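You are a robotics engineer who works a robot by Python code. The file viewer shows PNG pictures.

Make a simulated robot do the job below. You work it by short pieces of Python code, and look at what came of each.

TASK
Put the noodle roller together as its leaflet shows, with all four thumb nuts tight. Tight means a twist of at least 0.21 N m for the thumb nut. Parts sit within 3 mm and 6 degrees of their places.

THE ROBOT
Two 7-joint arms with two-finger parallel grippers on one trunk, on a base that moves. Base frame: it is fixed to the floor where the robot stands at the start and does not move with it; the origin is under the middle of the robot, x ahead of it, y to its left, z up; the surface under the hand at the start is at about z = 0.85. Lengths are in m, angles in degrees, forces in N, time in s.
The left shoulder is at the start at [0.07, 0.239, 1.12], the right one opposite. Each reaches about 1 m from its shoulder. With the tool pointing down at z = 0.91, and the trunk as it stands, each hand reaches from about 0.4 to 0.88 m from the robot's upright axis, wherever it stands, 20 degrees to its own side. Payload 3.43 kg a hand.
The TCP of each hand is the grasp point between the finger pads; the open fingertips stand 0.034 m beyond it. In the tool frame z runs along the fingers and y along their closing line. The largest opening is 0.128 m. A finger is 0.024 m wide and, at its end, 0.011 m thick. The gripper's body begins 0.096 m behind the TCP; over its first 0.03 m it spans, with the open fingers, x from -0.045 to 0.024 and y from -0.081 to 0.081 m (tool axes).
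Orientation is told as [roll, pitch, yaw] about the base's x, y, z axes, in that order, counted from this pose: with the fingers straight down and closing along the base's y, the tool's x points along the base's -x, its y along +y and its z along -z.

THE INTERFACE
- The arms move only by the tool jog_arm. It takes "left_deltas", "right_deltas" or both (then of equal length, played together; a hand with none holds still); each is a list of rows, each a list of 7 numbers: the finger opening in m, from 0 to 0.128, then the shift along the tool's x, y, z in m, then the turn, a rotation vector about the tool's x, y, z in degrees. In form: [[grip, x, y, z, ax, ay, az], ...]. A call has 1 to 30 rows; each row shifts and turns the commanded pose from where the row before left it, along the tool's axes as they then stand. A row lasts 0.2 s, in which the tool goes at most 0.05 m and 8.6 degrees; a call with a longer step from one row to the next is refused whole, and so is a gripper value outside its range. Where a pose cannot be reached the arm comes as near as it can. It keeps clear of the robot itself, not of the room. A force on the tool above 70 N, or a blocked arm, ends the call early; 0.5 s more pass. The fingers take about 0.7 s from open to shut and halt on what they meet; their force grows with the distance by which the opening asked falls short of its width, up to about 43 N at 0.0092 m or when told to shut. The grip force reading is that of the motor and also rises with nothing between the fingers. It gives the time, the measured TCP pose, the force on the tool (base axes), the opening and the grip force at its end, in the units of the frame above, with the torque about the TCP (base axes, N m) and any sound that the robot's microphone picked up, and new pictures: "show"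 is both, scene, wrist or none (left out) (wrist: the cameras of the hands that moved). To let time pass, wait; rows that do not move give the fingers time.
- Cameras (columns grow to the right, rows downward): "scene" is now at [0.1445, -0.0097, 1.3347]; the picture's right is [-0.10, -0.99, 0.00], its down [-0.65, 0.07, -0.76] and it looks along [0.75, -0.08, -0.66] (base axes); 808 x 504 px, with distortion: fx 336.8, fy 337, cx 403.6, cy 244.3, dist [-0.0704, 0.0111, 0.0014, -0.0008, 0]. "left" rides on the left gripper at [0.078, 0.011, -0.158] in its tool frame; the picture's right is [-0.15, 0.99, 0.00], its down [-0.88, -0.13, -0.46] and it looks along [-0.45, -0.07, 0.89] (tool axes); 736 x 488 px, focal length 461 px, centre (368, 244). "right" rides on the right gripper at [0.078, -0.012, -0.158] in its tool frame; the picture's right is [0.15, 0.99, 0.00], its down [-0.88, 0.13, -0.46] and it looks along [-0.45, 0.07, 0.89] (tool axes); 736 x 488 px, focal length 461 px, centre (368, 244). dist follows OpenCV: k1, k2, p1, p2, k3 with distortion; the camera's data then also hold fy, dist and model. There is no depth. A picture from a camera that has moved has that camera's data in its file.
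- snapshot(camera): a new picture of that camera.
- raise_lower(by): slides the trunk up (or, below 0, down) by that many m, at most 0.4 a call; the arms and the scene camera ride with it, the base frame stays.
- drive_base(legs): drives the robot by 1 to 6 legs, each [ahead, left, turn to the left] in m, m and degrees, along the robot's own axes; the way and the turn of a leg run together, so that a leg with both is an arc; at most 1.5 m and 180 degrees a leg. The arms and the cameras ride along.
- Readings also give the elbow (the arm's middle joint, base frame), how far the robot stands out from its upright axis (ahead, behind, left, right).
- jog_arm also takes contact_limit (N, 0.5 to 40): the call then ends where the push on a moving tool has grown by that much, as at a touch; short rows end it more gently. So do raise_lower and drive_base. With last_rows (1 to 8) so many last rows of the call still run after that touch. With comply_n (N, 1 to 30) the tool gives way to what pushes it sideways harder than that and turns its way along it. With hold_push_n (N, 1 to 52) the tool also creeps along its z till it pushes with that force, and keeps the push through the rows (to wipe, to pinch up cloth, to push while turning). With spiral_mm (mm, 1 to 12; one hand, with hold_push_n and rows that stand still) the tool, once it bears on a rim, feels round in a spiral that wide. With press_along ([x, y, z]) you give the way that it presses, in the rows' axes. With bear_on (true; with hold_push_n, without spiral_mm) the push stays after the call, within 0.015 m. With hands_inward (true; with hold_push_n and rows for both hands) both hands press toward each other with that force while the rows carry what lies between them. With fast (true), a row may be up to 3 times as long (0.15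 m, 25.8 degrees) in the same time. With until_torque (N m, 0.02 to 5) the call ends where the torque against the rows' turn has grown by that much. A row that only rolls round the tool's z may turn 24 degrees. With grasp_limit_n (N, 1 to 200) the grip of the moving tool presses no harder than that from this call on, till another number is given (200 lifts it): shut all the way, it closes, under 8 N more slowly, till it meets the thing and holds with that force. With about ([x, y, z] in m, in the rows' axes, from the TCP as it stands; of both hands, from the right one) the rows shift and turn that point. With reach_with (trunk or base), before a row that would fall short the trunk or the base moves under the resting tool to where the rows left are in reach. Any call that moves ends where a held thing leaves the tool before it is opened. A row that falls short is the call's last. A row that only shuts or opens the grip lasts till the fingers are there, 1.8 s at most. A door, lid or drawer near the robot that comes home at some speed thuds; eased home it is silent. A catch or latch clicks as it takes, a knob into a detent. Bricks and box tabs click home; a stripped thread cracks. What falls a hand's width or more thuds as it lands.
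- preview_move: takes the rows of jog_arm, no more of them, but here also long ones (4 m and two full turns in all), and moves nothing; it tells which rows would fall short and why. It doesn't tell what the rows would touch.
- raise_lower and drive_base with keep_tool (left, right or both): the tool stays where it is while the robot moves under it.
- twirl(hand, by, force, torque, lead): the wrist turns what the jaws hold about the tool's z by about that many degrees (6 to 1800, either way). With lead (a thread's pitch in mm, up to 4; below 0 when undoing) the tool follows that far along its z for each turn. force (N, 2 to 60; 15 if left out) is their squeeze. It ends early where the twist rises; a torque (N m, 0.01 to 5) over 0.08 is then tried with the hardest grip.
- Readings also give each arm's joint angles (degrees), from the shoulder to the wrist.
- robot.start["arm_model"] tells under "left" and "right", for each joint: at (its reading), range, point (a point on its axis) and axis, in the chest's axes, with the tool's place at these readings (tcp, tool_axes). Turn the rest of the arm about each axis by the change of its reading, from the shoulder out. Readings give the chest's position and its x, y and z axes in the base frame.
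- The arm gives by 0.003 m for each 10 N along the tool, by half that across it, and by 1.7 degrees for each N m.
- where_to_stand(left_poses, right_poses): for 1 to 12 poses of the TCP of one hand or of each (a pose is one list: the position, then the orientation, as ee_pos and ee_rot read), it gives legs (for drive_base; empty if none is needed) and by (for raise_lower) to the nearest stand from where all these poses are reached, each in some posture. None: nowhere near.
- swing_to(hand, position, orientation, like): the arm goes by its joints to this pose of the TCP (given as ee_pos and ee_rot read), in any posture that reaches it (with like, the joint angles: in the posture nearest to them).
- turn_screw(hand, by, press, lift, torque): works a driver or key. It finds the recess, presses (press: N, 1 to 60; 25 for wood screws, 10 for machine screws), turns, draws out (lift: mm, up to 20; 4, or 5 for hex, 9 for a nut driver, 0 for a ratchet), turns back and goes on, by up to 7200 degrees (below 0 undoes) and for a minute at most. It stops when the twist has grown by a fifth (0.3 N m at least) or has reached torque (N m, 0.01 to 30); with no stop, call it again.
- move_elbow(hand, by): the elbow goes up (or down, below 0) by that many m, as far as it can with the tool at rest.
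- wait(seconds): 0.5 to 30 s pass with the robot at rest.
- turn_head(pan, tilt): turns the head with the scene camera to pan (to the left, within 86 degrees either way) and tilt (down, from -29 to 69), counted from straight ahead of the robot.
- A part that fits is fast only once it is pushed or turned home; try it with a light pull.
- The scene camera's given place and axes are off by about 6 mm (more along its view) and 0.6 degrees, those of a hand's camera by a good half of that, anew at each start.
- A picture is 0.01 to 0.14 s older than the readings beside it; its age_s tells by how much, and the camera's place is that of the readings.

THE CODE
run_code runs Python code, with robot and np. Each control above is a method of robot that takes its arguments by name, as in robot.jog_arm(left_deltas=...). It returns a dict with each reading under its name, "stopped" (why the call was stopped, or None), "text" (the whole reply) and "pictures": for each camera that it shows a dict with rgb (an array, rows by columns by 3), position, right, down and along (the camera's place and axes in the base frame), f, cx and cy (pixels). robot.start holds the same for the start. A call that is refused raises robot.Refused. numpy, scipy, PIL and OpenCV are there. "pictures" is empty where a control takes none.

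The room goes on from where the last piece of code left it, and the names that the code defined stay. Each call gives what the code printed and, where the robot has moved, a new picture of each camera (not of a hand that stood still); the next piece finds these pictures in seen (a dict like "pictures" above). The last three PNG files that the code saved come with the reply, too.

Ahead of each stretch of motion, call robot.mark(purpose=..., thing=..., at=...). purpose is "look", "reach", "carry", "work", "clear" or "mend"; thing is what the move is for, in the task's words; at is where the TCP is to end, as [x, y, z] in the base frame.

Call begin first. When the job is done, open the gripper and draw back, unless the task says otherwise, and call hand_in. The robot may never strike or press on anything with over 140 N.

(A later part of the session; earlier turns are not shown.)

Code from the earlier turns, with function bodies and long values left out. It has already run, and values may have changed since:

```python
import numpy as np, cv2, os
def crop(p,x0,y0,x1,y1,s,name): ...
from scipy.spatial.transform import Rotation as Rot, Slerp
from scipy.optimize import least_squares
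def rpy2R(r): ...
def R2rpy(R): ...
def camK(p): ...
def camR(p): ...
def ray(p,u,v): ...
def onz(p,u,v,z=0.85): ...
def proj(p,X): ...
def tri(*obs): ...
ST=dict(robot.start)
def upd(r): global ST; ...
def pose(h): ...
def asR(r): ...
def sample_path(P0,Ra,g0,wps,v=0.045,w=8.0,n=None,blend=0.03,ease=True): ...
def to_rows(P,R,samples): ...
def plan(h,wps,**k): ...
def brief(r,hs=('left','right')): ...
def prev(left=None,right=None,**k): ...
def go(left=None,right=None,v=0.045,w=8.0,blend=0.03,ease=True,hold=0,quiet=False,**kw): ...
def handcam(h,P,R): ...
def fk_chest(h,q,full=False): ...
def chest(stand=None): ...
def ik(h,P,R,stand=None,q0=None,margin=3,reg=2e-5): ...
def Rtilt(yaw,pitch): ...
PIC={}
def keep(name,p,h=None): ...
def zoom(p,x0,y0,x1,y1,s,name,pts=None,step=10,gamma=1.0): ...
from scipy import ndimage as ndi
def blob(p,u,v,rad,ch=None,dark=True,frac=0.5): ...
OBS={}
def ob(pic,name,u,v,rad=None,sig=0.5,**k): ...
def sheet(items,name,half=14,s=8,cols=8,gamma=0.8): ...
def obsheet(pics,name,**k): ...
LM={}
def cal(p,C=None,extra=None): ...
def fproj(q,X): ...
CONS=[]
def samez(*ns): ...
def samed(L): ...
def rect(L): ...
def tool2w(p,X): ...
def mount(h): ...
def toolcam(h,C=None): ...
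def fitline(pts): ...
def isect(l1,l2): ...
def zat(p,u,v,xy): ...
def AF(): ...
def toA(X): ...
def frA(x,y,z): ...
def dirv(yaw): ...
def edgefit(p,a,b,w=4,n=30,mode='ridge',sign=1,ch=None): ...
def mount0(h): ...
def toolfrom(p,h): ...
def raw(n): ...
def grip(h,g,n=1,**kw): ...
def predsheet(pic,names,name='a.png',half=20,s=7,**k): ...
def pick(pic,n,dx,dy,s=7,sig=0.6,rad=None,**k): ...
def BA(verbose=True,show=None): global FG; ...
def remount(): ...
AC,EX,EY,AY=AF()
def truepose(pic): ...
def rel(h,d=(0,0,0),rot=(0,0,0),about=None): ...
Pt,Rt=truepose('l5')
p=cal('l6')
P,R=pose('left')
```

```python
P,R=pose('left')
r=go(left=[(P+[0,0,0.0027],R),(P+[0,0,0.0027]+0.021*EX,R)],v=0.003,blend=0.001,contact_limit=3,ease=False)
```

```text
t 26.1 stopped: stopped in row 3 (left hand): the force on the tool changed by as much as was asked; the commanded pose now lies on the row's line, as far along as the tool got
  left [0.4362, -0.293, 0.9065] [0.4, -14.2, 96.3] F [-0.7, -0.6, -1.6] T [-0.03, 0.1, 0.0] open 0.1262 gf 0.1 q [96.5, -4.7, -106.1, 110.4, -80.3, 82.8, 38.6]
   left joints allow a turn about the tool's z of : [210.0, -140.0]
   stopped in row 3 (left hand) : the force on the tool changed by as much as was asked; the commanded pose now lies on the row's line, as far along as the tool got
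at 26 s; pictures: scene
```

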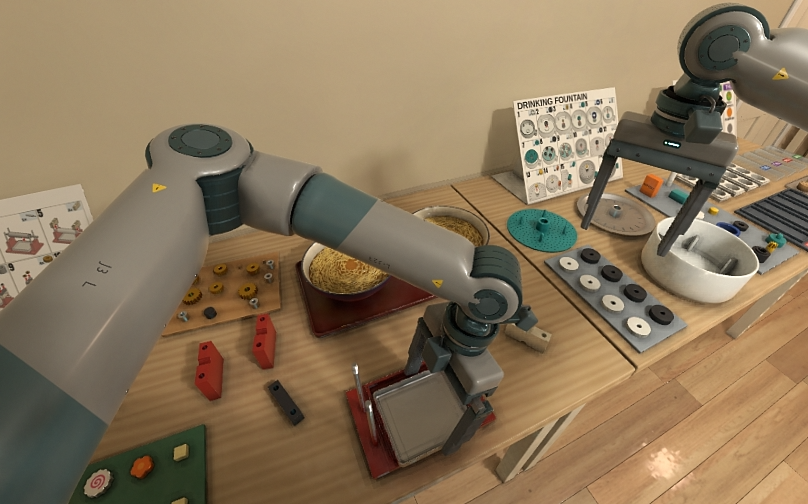

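```python
P,R=pose('left')
robot.mark(purpose='work',thing='tray',at=list(P+0.021*EX+[0,0,0.003]))
r=go(left=[(P+[0,0,0.003]-0.0015*EX,[0,-14,96.4])],v=0.003,ease=False)
P,R=pose('left')
r=go(left=[(P+0.0225*EX,R)],v=0.003,contact_limit=3,ease=False)
```

```text
t 26.8 stopped: None
  left [0.4353, -0.295, 0.912] [-0.6, -13.8, 96.6] F [-0.2, -0.9, 0.4] T [-0.01, -0.02, 0.0] open 0.1262 gf 0.2 q [97.1, -5.0, -106.0, 111.0, -80.7, 82.9, 39.7]
   left joints allow a turn about the tool's z of : [210.0, -140.0]
t 28.9 stopped: None
  left [0.4559, -0.2912, 0.9118] [-0.4, -13.9, 96.5] F [-2.7, -0.1, -0.8] T [0.02, 0.09, -0.03] open 0.1266 gf 1.1 q [97.1, -3.3, -106.1, 109.3, -80.6, 83.4, 36.2]
   left joints allow a turn about the tool's z of : [200.0, -140.0]
at 29 s; pictures: scene, left
```

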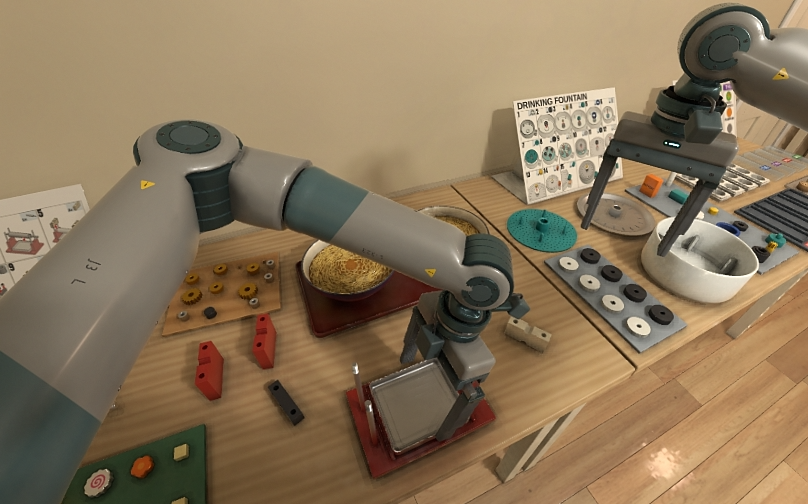

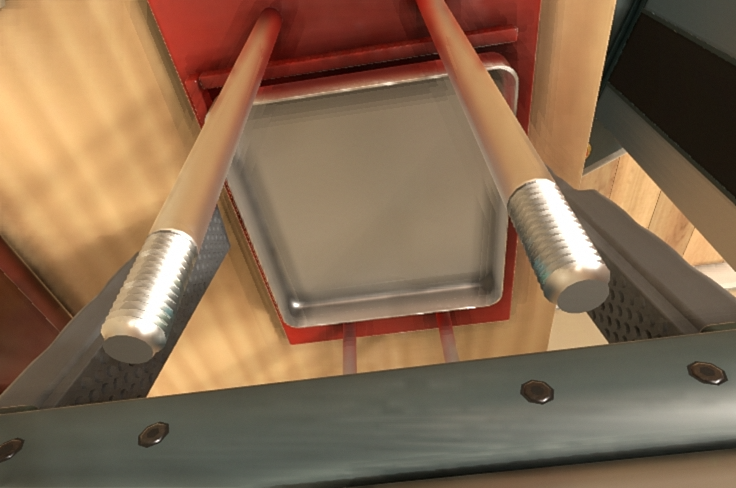

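```python
keep('l8',seen['left'],'left');p=cal('l8')
def ellfit(pic,u,v,ra,rb=None,ang=0,w=3,sign=0,ch=None,ret=False):
    rgb=(PIC[pic] if isinstance(pic,str) else pic)['rgb'].astype(float);g=rgb.mean(2) if ch is None else rgb@np.array(ch,float);g=ndi.gaussian_filter(g,0.6)
    el=((u,v),(2*ra,2*(rb or ra)),ang)
    for it in range(3):
        (u,v),(A_,B_),an=el;ca,sa=np.cos(np.radians(an)),np.sin(np.radians(an));pts=[];ts=np.arange(-w,w+.01,.1)
        for t in np.linspace(0,2*np.pi,72,endpoint=False):
            x,y=A_/2*np.cos(t),B_/2*np.sin(t);nx,ny=np.cos(t)/A_,np.sin(t)/B_;nn=np.hypot(nx,ny);nx/=nn;ny/=nn
            c=np.array([u+ca*x-sa*y,v+sa*x+ca*y]);nr=np.array([ca*nx-sa*ny,sa*nx+ca*ny])
            pr=np.gradient(ndi.map_coordinates(g,[c[1]+ts*nr[1],c[0]+ts*nr[0]],order=3,prefilter=False,mode='nearest'));pr=np.abs(pr) if sign==0 else pr*sign
            pts.append(c+ts[np.argmax(pr*np.exp(-0.5*(ts/(w*1.2))**2))]*nr)
        pts=np.array(pts,np.float32)
        for k in range(3):
            el=cv2.fitEllipse(pts);(u,v),(A_,B_),an=el;ca,sa=np.cos(np.radians(an)),np.sin(np.radians(an));d=pts-[u,v]
            e=np.abs(np.hypot((d@[ca,sa])/(A_/2),(d@[-sa,ca])/(B_/2))-1)*min(A_,B_)/2;pts=pts[e<=max(np.percentile(e,85),0.35)]
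        w=max(1.5,w*0.6)
    return el if ret else np.array(el[0])
for n,u,v,a,b,an in [('FR',128,348,26,14,5),('NR',583,296,27,16,-15)]:
    e=ellfit('l8',u,v,a,b,an,ret=True);print(e,fproj(p,LM[n]));ob('l8',n,*e[0],sig=1.2)
print('post feet');
BA(show=['FL','FR','NL','NR']);AC,EX,EY,AY=AF();print(AC,AY)
p=cal('l8')
EE=dict(r=edgefit(p,(290,99),(430,78)),f=edgefit(p,(506,215),(503,285)),l=edgefit(p,(315,324),(480,305)),b=edgefit(p,(235,205),(280,310)))
for k,pts in EE.items(): print(k,[toA(onz(p,u,v,0.878)) for u,v in pts])
zoom('l8',180,20,560,360,3,'a.png',pts=np.vstack(list(EE.values())))
```

```text
((127.71192932128906, 348.9909362792969), (27.109485626220703, 51.035682678222656), 102.31158447265625) [[108.0148 332.7527]]
((583.0245361328125, 295.7635498046875), (31.11162757873535, 54.2995719909668), 70.9726791381836) [[561.3077 280.5722]]
post feet
scene mm [-1.2 -5.4  2.9] deg [0.12 0.31 0.77] sd [1.3 1.5 1.2] [0.17 0.14 0.14]
left mm [ 1.  -1.   4.2] deg [-0.08  0.33  0.2 ] sd [0.5 0.6 1. ] [0.16 0.14 0.08]
right mm [ 2.9 -0.1  1. ] deg [0.17 0.06 0.29] sd [0.5 0.7 1. ] [0.17 0.13 0.08]
FG [0.0117 0.0005 0.034 ] tipres 0.6
extras {'l0': (0.3, 0.05), 'l2': (0.3, 0.14), 'l5': (1.6, 0.09), 'l6': (0.4, 0.03), 'l7': (0.4, 0.03), 'l8': (1.6, 0.12), 'r0': (0.5, 0.18), 'r1': (0.4, 0.06), 'r2': (0.2, 0.17), 's0': (0.2, 0.03), 's1': (0.2, 0.04)}
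FL [ 0.4673 -0.1865  1.0076] [0.5 0.6 0.9] {'s1': 0.8, 's0': 0.7, 'r0': 0.3, 'r1': 0.8, 'l5': 0.2}
FR [ 0.4859 -0.3572  1.0076] [0.4 0.5 0.9] {'s1': 1.5, 's0': 0.9, 'r0': 0.6, 'r1': 0.6, 'l5': 1.1, 'l8': 0.7}
NL [ 0.4116 -0.1926  1.0077] [0.5 0.6 0.9] {'s1': 0.6, 's0': 0.2, 'r0': 0.3, 'l5': 0.7}
NR [ 0.4303 -0.3632  1.0077] [0.4 0.5 0.9] {'s1': 0.5, 's0': 0.5, 'r0': 0.8, 'l5': 0.4, 'l6': 0.2, 'l7': 0.6, 'l8': 0.3}
cost 33.040631883428716 89
[ 0.4488 -0.2749  0.    ] 6.246301864638585
r [array([ 0.0257, -0.0622,  0.878 ]), array([-0.0263, -0.0622,  0.878 ])]
f [array([-0.0577,  0.0072,  0.878 ]), array([-0.0579,  0.0538,  0.878 ])]
l [array([0.0445, 0.0674, 0.878 ]), array([-0.047 ,  0.0682,  0.878 ])]
b [array([ 0.0599, -0.0187,  0.878 ]), array([0.0604, 0.0525, 0.878 ])]
at 29 s; pictures: a.png
```

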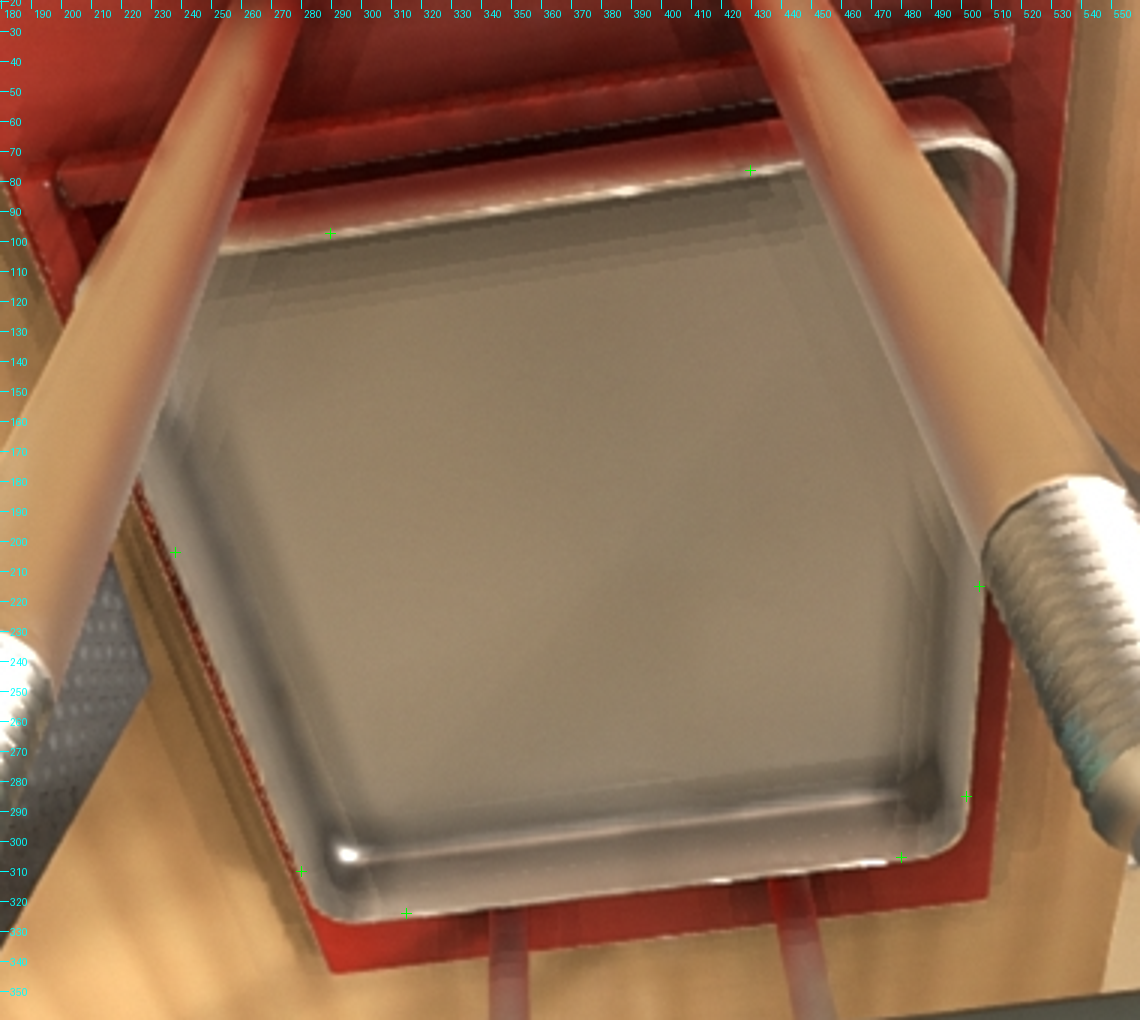

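```python
def axis_of(a,b):
    d=LM[a]-LM[b];c=(LM[a]+LM[b])/2;return c,(np.degrees(np.arctan2(d[1],d[0]))+90)%180-90
P,R=pose('left');c,ya=axis_of('r2f','r2n');print(c,ya)
robot.mark(purpose='clear',thing='tray',at=list(P+[0,0,0.15]))
wl=[(P-0.002*EX+[0,0,0.01],R),(P+[0,0,0.15],R,0.126),([0.60,-0.10,1.07],[0,0,ya+90],0.105),([c[0],c[1],0.985],[0,0,ya+90],0.10)]
rr=prev(left=wl)
robot.mark(purpose='reach',thing='red cheek',at=[c[0],c[1],0.919])
r=go(left=wl)
```

```text
[ 0.6382 -0.0362  0.9109] -5.831033794213056
every row is in reach
t 32.1 stopped: None
  left [0.6383, -0.0353, 0.9866] [0.0, 0.1, 84.2] F [0.5, 0.5, 0.4] T [-0.01, -0.01, -0.02] open 0.1003 gf 0.0 q [96.8, 45.3, -95.5, 117.9, -86.3, 87.0, -13.3]
   left joints allow a turn about the tool's z of : [150.0, -180.0]
at 32 s; pictures: scene, left
```

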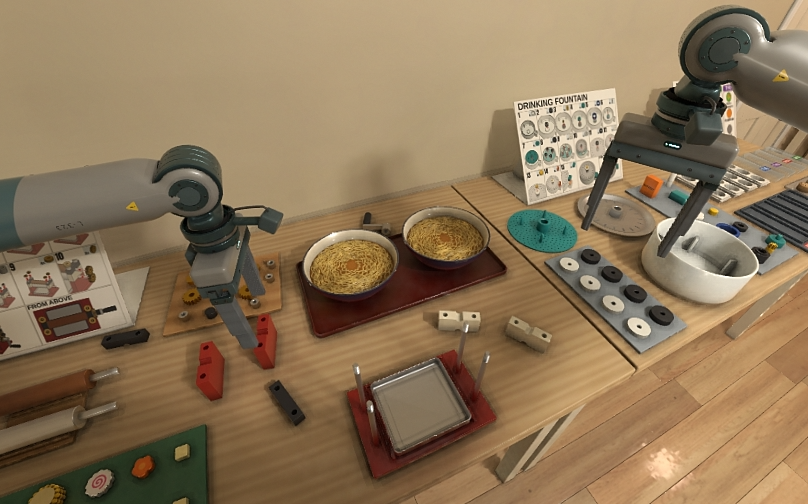

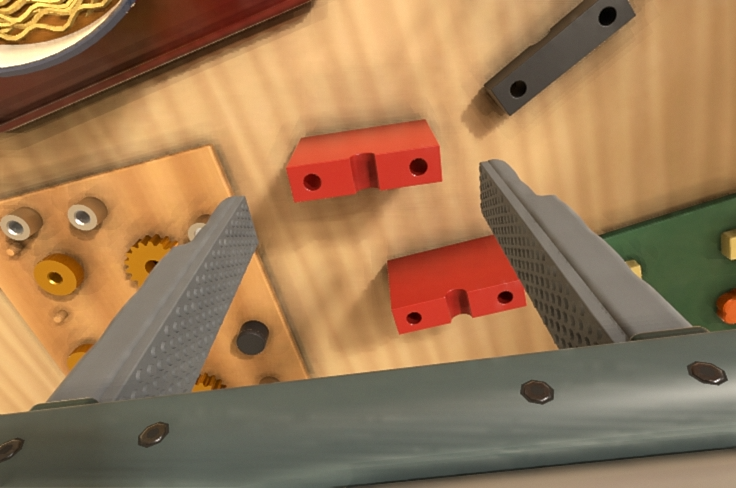

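```python
keep('l9',seen['left'],'left');keep('s4',seen['scene'])
def auto(pic,names,dia=0.009,sig=0.4,ch=0,method='blob',**k):
    q=cal(pic);out={}
    for n in names:
        uv=fproj(q,LM[n])[0];d=(LM[n]-q['position'])@q['along'];rad=dia/2/d*q['f']
        u=blob(pic,uv[0],uv[1],rad,ch=ch,**k);out[n]=(u-uv).round(1);OBS[(pic,n)]=(u,sig)
    return out
print(auto('l9',['r2f','r2n','r1f','r1n','b2f','b2n']))
for n,u,v,a,b,an in [('s1',14.5,226,15,12,30),('s2',82.5,217,15,13,30),('n4',55,278,21,17,30)]:
    e=ellfit('l9',u,v,a,b,an,ret=True);print(n,e,fproj(cal('l9'),LM[n]));ob('l9',n,*e[0],sig=0.6)
print(auto('s4',['r1f','r1n','b2f','b2n','c1a','c1b','c2a','c2b'],sig=0.5))
obsheet(['l9'],'a.png',half=22,s=5,cols=5)
BA(show=['r2f','r2n','r1f','r1n','FL','NR'])
q=cal('s4');zoom('s4',340,310,510,485,6,'b.png',pts=fproj(q,[LM[n] for n in('FL','FR','NL','NR')]+[frA(x,y,0.862) for x in(-.069,.069) for y in(-.1045,.1045)]))
```

```text
{'r2f': array([ 2.3, -1.7]), 'r2n': array([ 2.3, -1.8]), 'r1f': array([ 1.7, -1.4]), 'r1n': array([ 1.8, -1.1]), 'b2f': array([ 1.8, -0.7]), 'b2n': array([ 2. , -0.1])}
s1 ((14.68791389465332, 227.2425079345703), (22.29442596435547, 32.17088317871094), 122.47882843017578) [[ 14.69   230.2445]]
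s2 ((81.84947967529297, 217.03855895996094), (23.315256118774414, 31.641477584838867), 122.0749740600586) [[ 80.2741 219.3364]]
n4 ((54.35590362548828, 277.3221435546875), (31.78558921813965, 45.836917877197266), 116.72340393066406) [[ 54.1324 280.3189]]
{'r1f': array([0. , 0.3]), 'r1n': array([0. , 0.4]), 'b2f': array([0.1, 0.4]), 'b2n': array([0.1, 0.4]), 'c1a': array([0.1, 0. ]), 'c1b': array([ 0.1, -0. ]), 'c2a': array([ 0.3, -0.1]), 'c2b': array([-0. , -0.2])}
scene mm [-1.6 -5.3  3.3] deg [0.11 0.36 0.79] sd [1.2 1.4 1.1] [0.15 0.13 0.12]
left mm [ 0.9 -1.   4.3] deg [-0.1   0.36  0.17] sd [0.5 0.6 0.9] [0.14 0.12 0.07]
right mm [3.  0.1 1.1] deg [0.22 0.05 0.29] sd [0.5 0.6 1. ] [0.16 0.13 0.08]
FG [0.0117 0.0005 0.034 ] tipres 0.6
extras {'l0': (0.5, 0.15), 'l2': (0.4, 0.2), 'l5': (1.7, 0.07), 'l6': (0.5, 0.04), 'l7': (0.3, 0.03), 'l8': (1.5, 0.12), 'l9': (0.5, 0.16), 'r0': (0.5, 0.16), 'r1': (0.4, 0.06), 'r2': (0.3, 0.18), 's0': (0.1, 0.03), 's1': (0.1, 0.02), 's4': (0.0, 0.04)}
FL [ 0.4671 -0.1865  1.0075] [0.4 0.5 0.9] {'s1': 0.8, 's0': 0.7, 'r0': 0.2, 'r1': 0.8, 'l5': 0.2}
NR [ 0.4303 -0.3632  1.0076] [0.4 0.5 0.9] {'s1': 0.5, 's0': 0.4, 'r0': 0.7, 'l5': 0.4, 'l6': 0.2, 'l7': 0.5, 'l8': 0.3}
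r1f [0.631  0.0595 0.9112] [0.6 0.6 1. ] {'s1': 0.1, 's0': 0.1, 'l0': 0.3, 'l9': 0.2, 's4': 0.1}
r1n [0.5751 0.058  0.9112] [0.6 0.7 1.1] {'s1': 0.2, 's0': 0.0, 'r0': 0.1, 'l9': 0.1, 's4': 0.1}
r2f [ 0.6653 -0.0393  0.9113] [0.6 0.6 1.1] {'s1': 0.1, 's0': 0.1, 'l0': 0.1, 'r0': 0.2, 'l9': 0.1}
r2n [ 0.6097 -0.0338  0.9112] [0.5 0.6 1.1] {'s1': 0.1, 's0': 0.1, 'l0': 0.1, 'l5': 0.3, 'l9': 0.0}
cost 36.335342519809664 106
at 32 s; pictures: a.png, b.png
```

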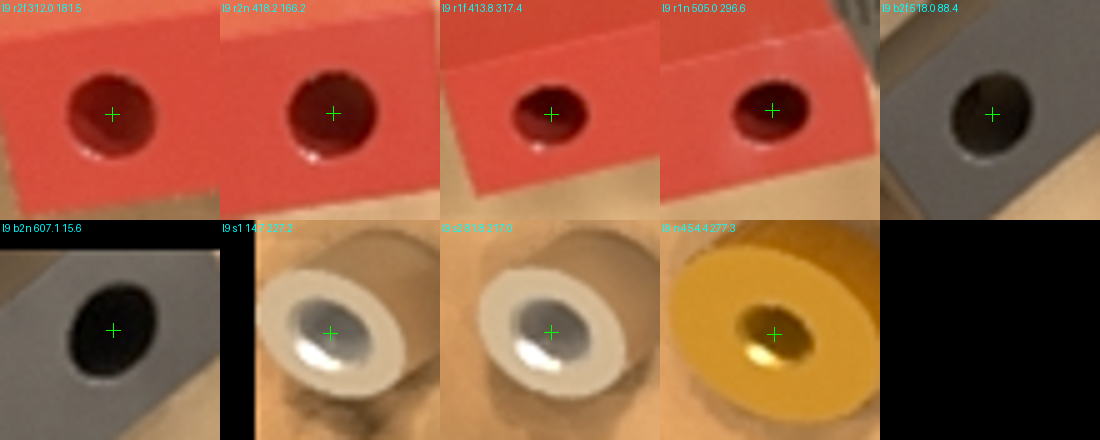

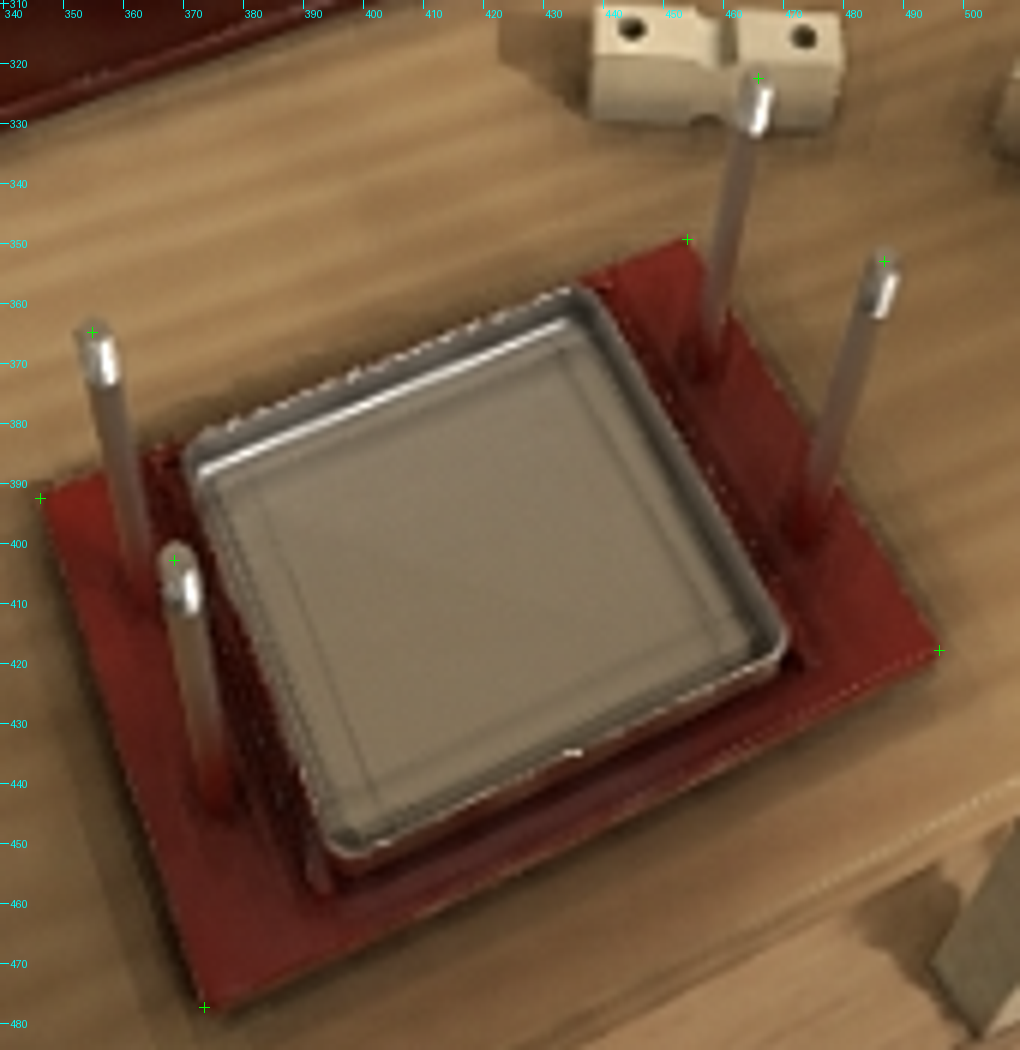

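```python
CUR={}
def upd(r):
    for k,v in r.items():
        if k not in('pictures',): ST[k]=v
    CUR.clear();return r
def pose(h):
    if h in CUR: return CUR[h]
    return np.array(ST[h+'_ee_pos'],float), rpy2R(ST[h+'_ee_rot'])
def use(pic): CUR[PIC[pic]['cam']]=truepose(pic);P,R=CUR[PIC[pic]['cam']];print('seen pose',P,R2rpy(R).round(2))
AC,EX,EY,AY=AF()
c,ya=axis_of('r2f','r2n');use('l9')
r=go(left=[([c[0],c[1],0.919],[0,0,ya+90],0.094)],v=0.025)
r=grip('left',0.068,n=2)
if 0.073<r['left_opening']<0.082:
    P,R=pose('left');PR=(LM['FR']+LM['NR'])/2
    wl=[(P+[0,0,0.08],R),([0.55,-0.20,1.12],[0,0,91]),([PR[0],PR[1],1.122],[0,0,AY+90])]
    rr=prev(left=wl)
    robot.mark(purpose='carry',thing='red cheek',at=[PR[0],PR[1],0.931])
    r=go(left=wl)
```

```text
seen pose [ 0.6375 -0.0368  0.9871] [-0.13  0.03 84.25]
t 33.5 stopped: None
  left [0.6381, -0.0372, 0.9183] [0.1, 0.0, 84.2] F [-0.1, -0.5, 0.7] T [0.0, -0.02, -0.02] open 0.0945 gf 0.1 q [91.9, 44.6, -99.7, 117.2, -92.7, 81.9, -12.9]
   left joints allow a turn about the tool's z of : [150.0, -180.0]
t 34.8 stopped: None
  left [0.6383, -0.037, 0.9181] [0.2, -0.1, 84.1] F [0.1, 0.4, -0.1] T [0.0, -0.02, -0.01] open 0.0793 gf 42.8 q [91.9, 44.6, -99.7, 117.1, -92.7, 82.0, -12.9]
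   left_mean force : [0.1, -0.18, -0.01]
   right_mean force : [0.22, -0.19, 0.12]
   left joints allow a turn about the tool's z of : [150.0, -180.0]
every row is in reach
t 38.0 stopped: None
  left [0.4589, -0.3599, 1.1213] [-0.2, 0.2, 96.4] F [0.9, -0.5, -2.7] T [0.01, 0.0, 0.0] open 0.0793 gf 43.0 q [112.2, -1.6, -87.2, 103.6, -68.4, 86.7, 31.9]
   left joints allow a turn about the tool's z of : [210.0, -180.0]
at 38 s; pictures: scene, left
```

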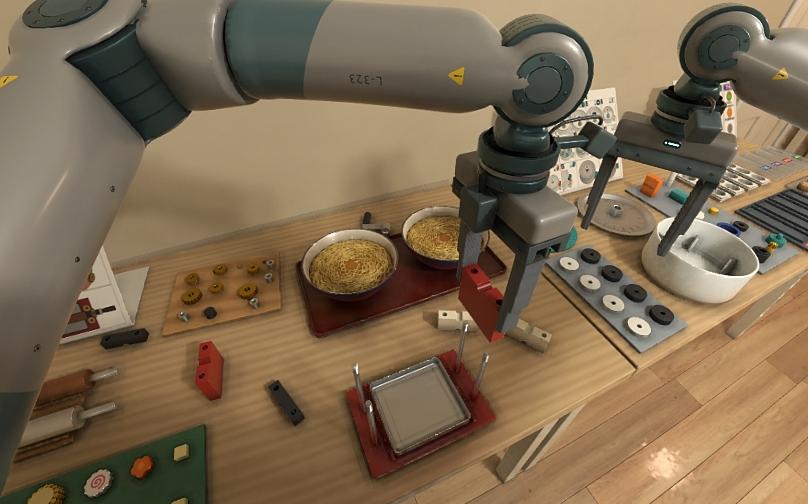

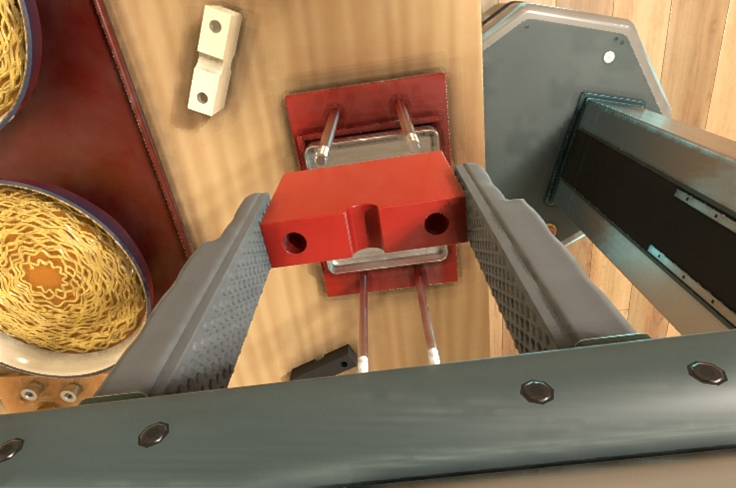

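```python
keep('l10',seen['left'],'left');q=cal('l10')
zoom('l10',250,80,480,280,6,'a.png',pts=fproj(q,[LM['FR'],LM['NR']]),gamma=0.9)
predsheet('l10',['FR','NR','FL','NL','b2n','c1a','c1b'],'b.png',half=14,s=11,cols=4,gamma=1.2)
```

```text
at 38 s; pictures: a.png, b.png
```

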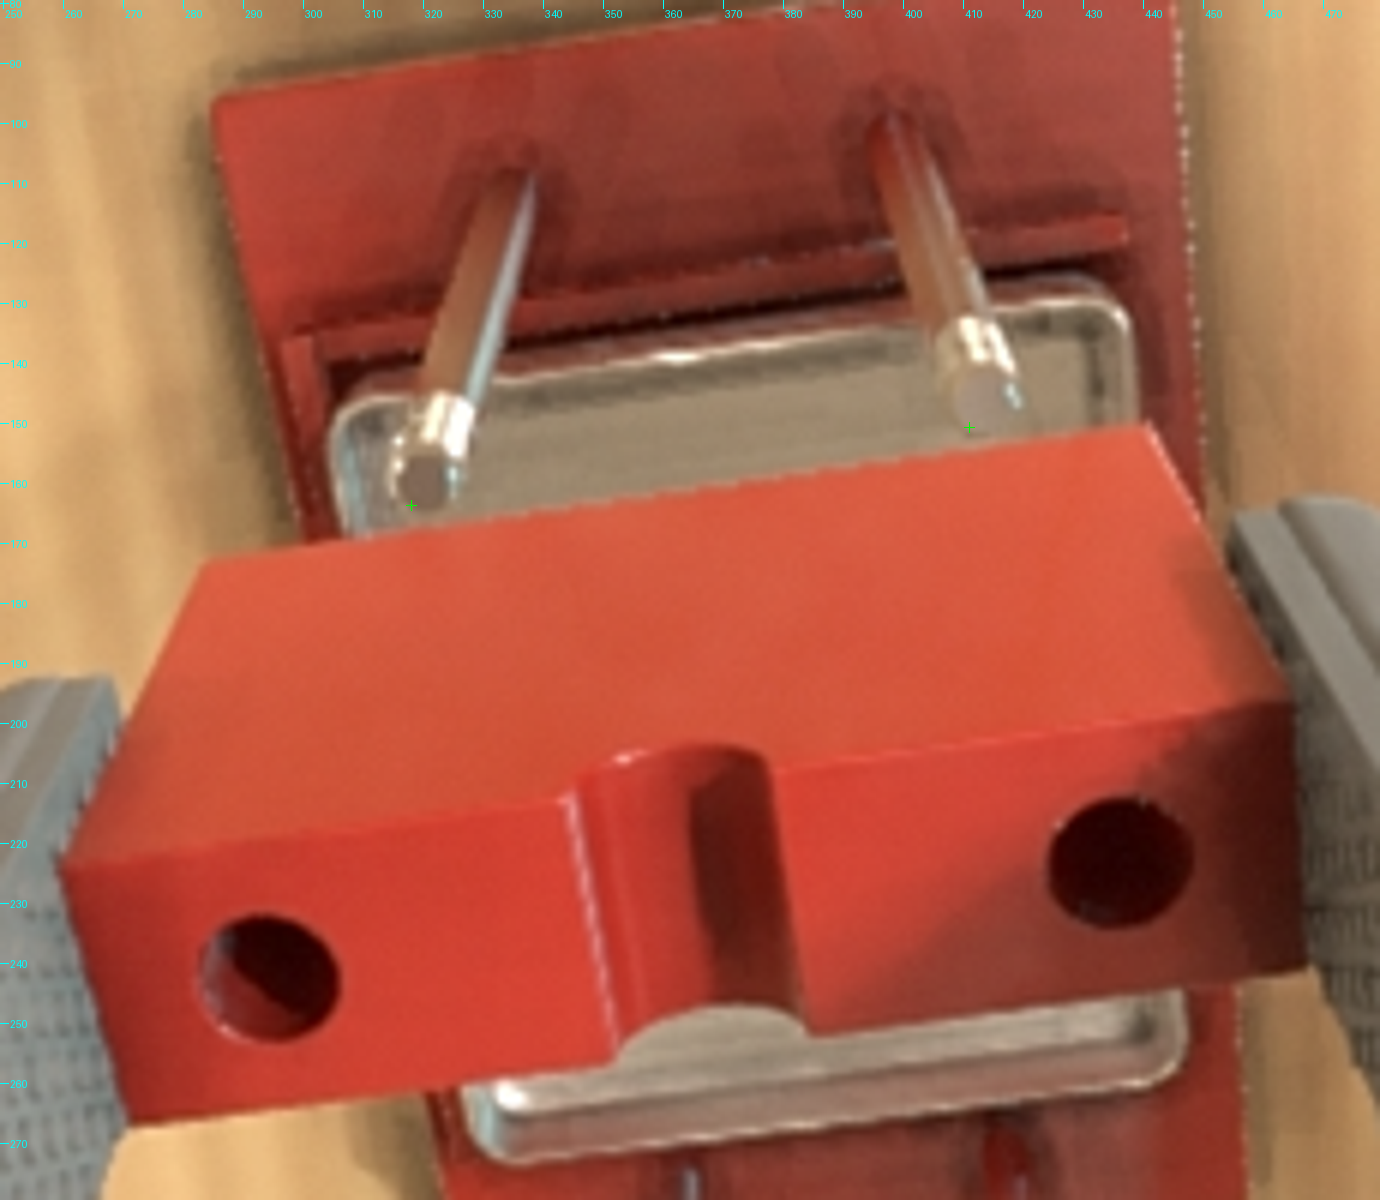

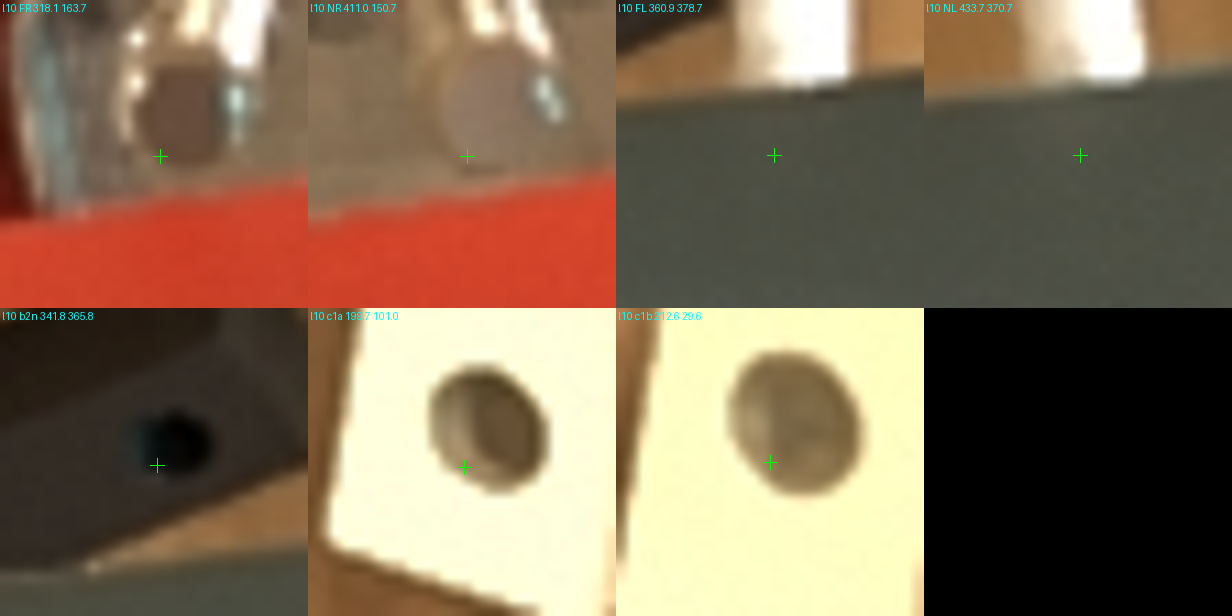

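```python
for n,dx,dy in [('FR',20,-42),('NR',21,-47),('b2n',14,-22),('c1a',25,-38),('c1b',26,-39)]: pick('l10',n,dx,dy,s=11,sig=0.4)
zoom('l10',420,60,470,100,10,'t1.png',gamma=0.8);zoom('l10',310,270,470,305,8,'t2.png',gamma=0.8)
for p,n,u,v in [('r0','kFR',169.3,140.3),('r1','kFR',425.5,108.5),('s1','kFR',454.3,348.5),('r0','kFL',407,148),('r1','kFL',636,77.3),('s1','kFL',347,391.5),('s1','kNR',496.3,416.5),('s0','kNR',619.7,350.3),('s1','kNL',374,476),('s0','kNL',502.3,382.7),('l10','kFR',284.5,95.8),('l8','kFL',290,344),('l8','kNL',509,318.7)]: ob(p,n,u,v,sig=0.8)
```

```text
at 38 s; pictures: t1.png, t2.png
```

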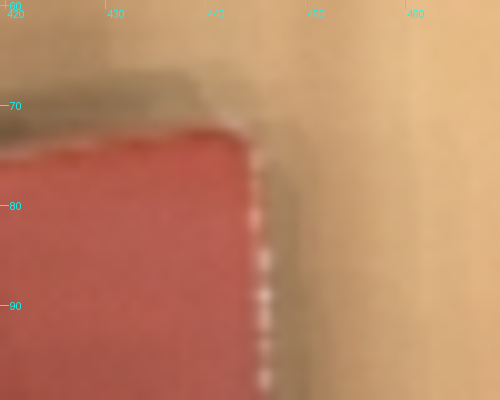

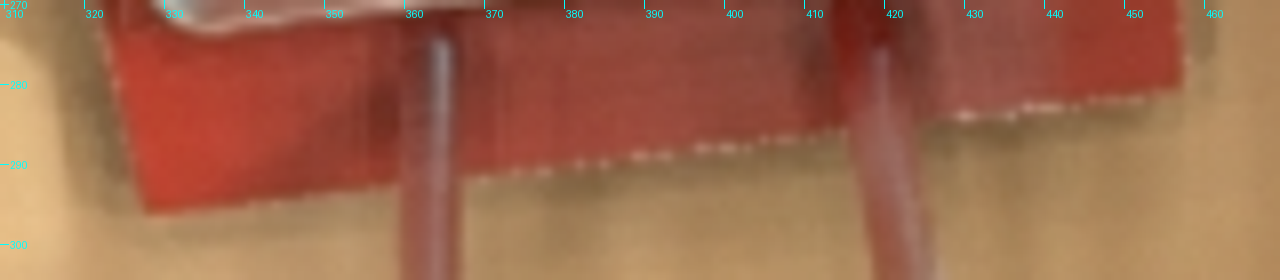

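```python
for n,u,v in [('kNR',444.6,72.8),('kFL',327.3,296.3),('kNL',457.3,280.3)]: ob('l10',n,u,v,sig=0.6)
def corners(L):
    c=np.mean([L[n] for n in('FL','FR','NL','NR')],0);k=np.mean([L[n] for n in('kFL','kFR','kNL','kNR')],0)
    return np.r_[(c-k)[:2]/0.0002]
CONS+= [samez('kFL','kFR','kNL','kNR'),corners]
SX=np.r_[np.ones(3)*.0006,np.ones(3)*np.radians(.2)]
BA(show=['FL','FR','NL','NR','kFL','kFR','kNL','kNR']);AC,EX,EY,AY=AF();print(AC,AY)
# cheek in hand: box model in the tool frame
def fitbox(h,obs,dims,x0,free=(1,1,1,1,1,1),prior=None):
    tc=toolcam(h)
    def f(x):
        R=Rot.from_rotvec(np.radians(x[3:6])).as_matrix();d=x[6:]
        r=[(fproj(tc,x[:3]+R@np.array(fn(d)))[0]-uv)/s for fn,uv,s in obs]
        return np.r_[np.ravel(r),(x[6:]-dims)/0.0005,(x[3:6]-x0[3:6])/2.0]
    s=least_squares(f,np.r_[x0,dims],x_scale=[1e-3]*3+[1]*3+[1e-3]*len(dims));print('box',(s.x[:3]*1e3).round(2),s.x[3:6].round(2),(s.x[6:]*1e3).round(1),'res',s.fun[:2*len(obs)].round(1));return s.x
h1=ellfit('l10',294.3,242.3,11.7,10.5,0,ch=[1,0,0]);h2=ellfit('l10',436,223,12,11,0,ch=[1,0,0]);print(h1,h2)
HS=0.028
obs=[(lambda d:[0,-HS,0],h1,.3),(lambda d:[0,HS,0],h2,.3),
 (lambda d:[d[0]/2,-d[1]/2,0],[259.3,224.3],.6),(lambda d:[d[0]/2,d[1]/2,0],[464.8,195.8],.6),(lambda d:[-d[0]/2,-d[1]/2,0],[271.2,267.2],.6),(lambda d:[-d[0]/2,d[1]/2,0],[467.3,240.8],.6),
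 (lambda d:[d[0]/2,-d[1]/2,d[2]],[283,173.3],.6),(lambda d:[d[0]/2,d[1]/2,d[2]],[441,150],.6)]
bx=fitbox('left',obs,np.array([0.0195,0.08,0.060]),np.array([0,0,0.008,0,0,0.]))
Pt,Rt=truepose('l10');print(Pt,R2rpy(Rt),ST['left_ee_pos'],ST['left_ee_rot'])
Rb=Rot.from_rotvec(np.radians(bx[3:6])).as_matrix()
for s_,n in((-1,'FR'),(1,'NR')):
    for zz in(0,bx[8]): print(n,toA(Pt+Rt@(bx[:3]+Rb@[0,s_*HS,zz]))-toA(LM[n]))
```

```text
scene mm [-1.4 -6.1  2.9] deg [0.03 0.37 0.82] sd [1.2 1.4 1.2] [0.16 0.15 0.14]
left mm [ 0.8 -1.3  4.1] deg [-0.19  0.38  0.18] sd [0.4 0.5 1. ] [0.13 0.11 0.08]
right mm [2.6 0.4 1.1] deg [0.3  0.15 0.33] sd [0.6 0.6 1. ] [0.16 0.14 0.09]
FG [0.0117 0.0005 0.0339] tipres 0.5
extras {'l0': (0.6, 0.22), 'l10': (1.1, 0.22), 'l2': (0.4, 0.29), 'l5': (1.6, 0.05), 'l6': (0.5, 0.05), 'l7': (0.3, 0.03), 'l8': (1.6, 0.15), 'l9': (0.4, 0.08), 'r0': (0.8, 0.2), 'r1': (0.5, 0.11), 'r2': (0.3, 0.24), 's0': (0.1, 0.04), 's1': (0.1, 0.03), 's4': (0.1, 0.05)}
FL [ 0.467  -0.1866  1.0075] [0.4 0.6 0.9] {'s1': 0.8, 's0': 0.6, 'r0': 0.2, 'r1': 0.7, 'l5': 0.2}
FR [ 0.4858 -0.3575  1.0074] [0.4 0.5 0.9] {'s1': 1.7, 's0': 1.0, 'r0': 0.7, 'r1': 0.9, 'l5': 1.0, 'l8': 0.7, 'l10': 0.1}
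NL [ 0.4115 -0.1927  1.0076] [0.5 0.6 0.9] {'s1': 0.5, 's0': 0.2, 'r0': 0.4, 'l5': 0.7}
NR [ 0.4303 -0.3636  1.0076] [0.4 0.5 0.9] {'s1': 0.4, 's0': 0.3, 'r0': 0.5, 'l5': 0.5, 'l6': 0.2, 'l7': 0.4, 'l8': 0.2, 'l10': 0.4}
kFL [ 0.5064 -0.1637  0.8622] [0.5 0.7 1.2] {'r0': 0.2, 'r1': 0.4, 's1': 0.1, 'l8': 0.3, 'l10': 0.4}
kFR [ 0.5288 -0.3716  0.8622] [0.6 0.6 1.2] {'r0': 0.1, 'r1': 0.2, 's1': 0.4, 'l10': 0.2}
kNL [ 0.3686 -0.179   0.8622] [0.6 0.7 1.2] {'s1': 1.0, 's0': 0.4, 'l8': 0.1, 'l10': 0.2}
kNR [ 0.3912 -0.3861  0.8623] [0.6 0.7 1.2] {'s1': 0.9, 's0': 0.8, 'l10': 0.3}
cost 39.7307913001397 127
[ 0.4487 -0.2751  0.    ] 6.266373706602817
[294.4219 242.6086] [436.0692 223.4175]
box [-1.7  -0.07  8.32] [ 0.12  0.56 -0.02] [19.4 79.5 60.1] res [ 0.1 -0.3 -0.5 -0.5 -0.2  0.5  0.5  0.2  0.2  0.2  0.2  0.6 -0.2 -0.2  0.1  0.3]
[ 0.4585 -0.361   1.1215] [-0.3203  0.104  96.4675] [0.4589, -0.3599, 1.1213] [-0.2, 0.2, 96.4]
FR [0.0006 0.0013 0.1059]
FR [0.001  0.0006 0.0459]
NR [0.0004 0.0011 0.1054]
NR [0.0009 0.0004 0.0453]
at 38 s; pictures: none, as the robot has not moved
```

```python
def tool_for(tp,Rp,Pw,Rw):
    R=asR(Rw)@Rp.T;return np.array(Pw)-R@np.array(tp),R
Rb2=Rot.from_rotvec(np.radians(bx[3:6]*[0.5,0.6,1])).as_matrix();tb=bx[:3]+Rb@[0,0,bx[8]]
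PR=(LM['FR']+LM['NR'])/2;use('l10')
P,R=tool_for(tb,Rb2,PR+[0,0,0.005],[0,0,AY+90]);print(P,R2rpy(R))
r=go(left=[(P,R)],v=0.02)
P,R=rel('left',[0,0,-0.025])
r=go(left=[(P,R)],v=0.004,contact_limit=5,ease=False)
```

```text
seen pose [ 0.4585 -0.361   1.1215] [-0.32  0.1  96.47]
[ 0.4581 -0.3621  1.0809] [ 0.0618 -0.3355 96.248 ]
t 39.3 stopped: None
  left [0.4592, -0.3602, 1.0824] [0.3, 0.0, 96.5] F [0.4, -0.6, -3.0] T [0.02, -0.01, 0.03] open 0.0793 gf 43.1 q [109.8, -2.0, -90.6, 105.2, -71.0, 83.5, 32.7]
   left joints allow a turn about the tool's z of : [210.0, -170.0]
t 41.6 stopped: None
  left [0.4576, -0.3619, 1.0561] [0.3, 0.0, 96.4] F [0.7, -0.1, -1.6] T [-0.02, -0.03, -0.02] open 0.0793 gf 42.6 q [107.9, -2.4, -92.6, 106.2, -73.5, 81.8, 33.7]
   left joints allow a turn about the tool's z of : [210.0, -160.0]
at 42 s; pictures: scene, left
```

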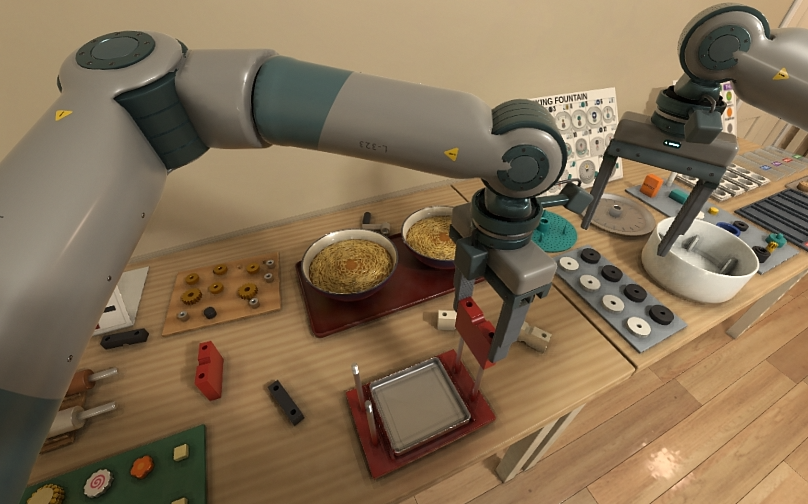

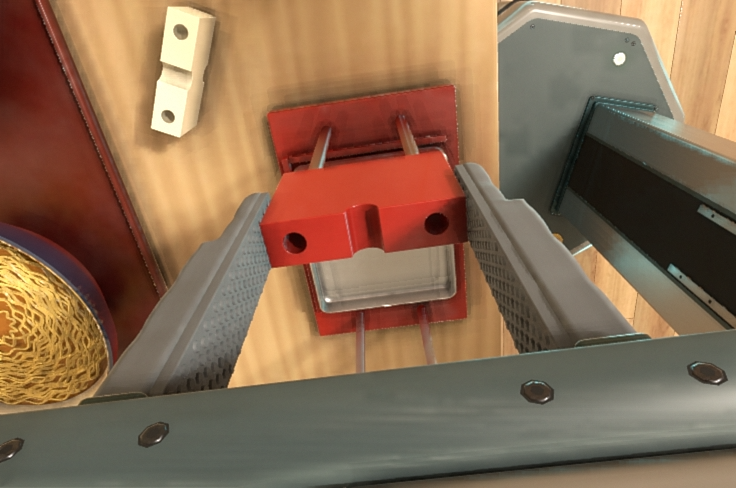

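```python
P,R=rel('left',[0,0,0.926-pose('left')[0][2]])
r=go(left=[(P,R)],v=0.005,contact_limit=10,ease=False)
```

```text
t 47.9 stopped: stopped in row 27 (left hand): the force on the tool changed by as much as was asked; the commanded pose now lies on the row's line, as far along as the tool got
  left [0.4582, -0.3592, 0.9319] [0.2, 0.0, 96.3] F [-0.7, -0.5, -0.1] T [-0.07, 0.01, -0.06] open 0.0793 gf 42.8 q [98.1, -4.1, -102.6, 108.0, -86.3, 74.9, 37.2]
   left joints allow a turn about the tool's z of : [200.0, -150.0]
   stopped in row 27 (left hand) : the force on the tool changed by as much as was asked; the commanded pose now lies on the row's line, as far along as the tool got
at 48 s; pictures: scene, left
```

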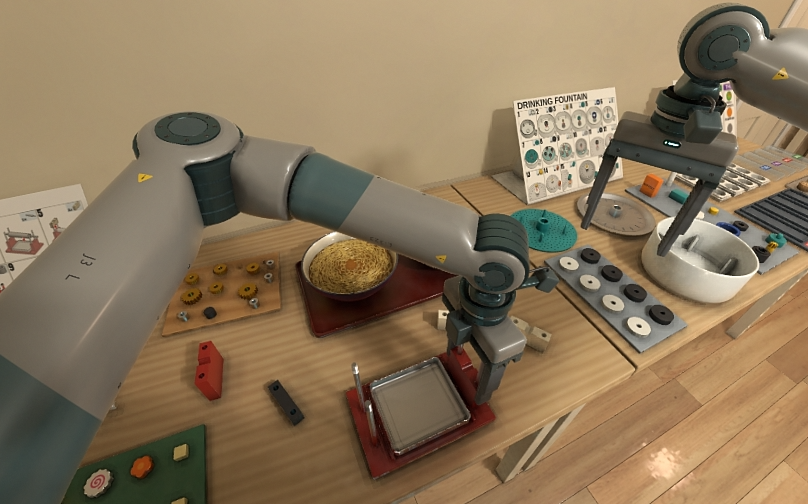

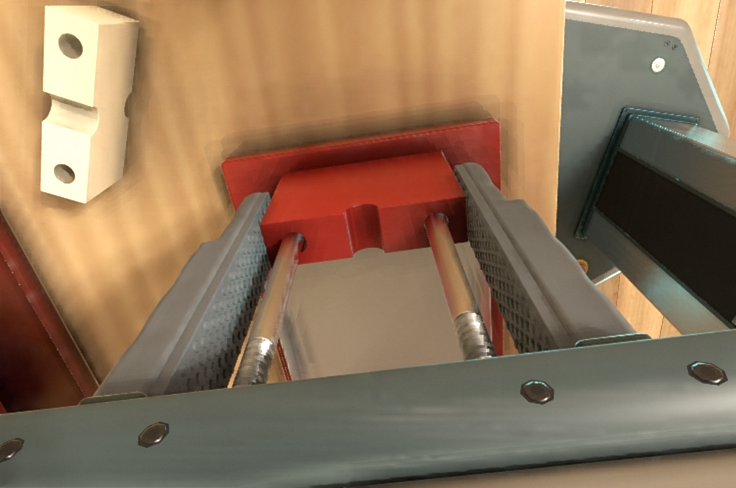

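```python
P,R=pose('left');c,ya=axis_of('r1f','r1n');print(c,ya)
robot.mark(purpose='clear',thing='red cheek',at=list(P+[0,0,0.13]))
r=grip('left',0.098)
wl=[(P+[0,0,0.135],R),([0.56,-0.05,1.07],[0,0,ya+90],0.10),([c[0],c[1],0.975],[0,0,ya+90],0.10)]
robot.mark(purpose='reach',thing='red cheek',at=[c[0],c[1],0.919])
r=go(left=wl)
```

```text
[0.6029 0.0587 0.9115] 1.4713579189333643
t 48.4 stopped: None
  left [0.4575, -0.3578, 0.9312] [0.2, -0.1, 96.3] F [-0.7, 0.1, 0.8] T [0.02, -0.02, 0.0] open 0.0982 gf 0.0 q [98.1, -4.0, -102.6, 108.1, -86.3, 75.0, 37.1]
   left_mean force : [0.13, -0.04, 0.05]
   right_mean force : [0.18, -0.4, -0.19]
   left joints allow a turn about the tool's z of : [200.0, -150.0]
t 52.7 stopped: None
  left [0.6017, 0.0578, 0.9782] [0.0, -0.3, 91.4] F [0.1, -1.6, 0.2] T [-0.03, 0.0, -0.03] open 0.0997 gf 0.1 q [98.0, 59.3, -97.5, 126.8, -87.4, 87.1, -11.1]
   left joints allow a turn about the tool's z of : [160.0, -180.0]
at 53 s; pictures: scene, left
```

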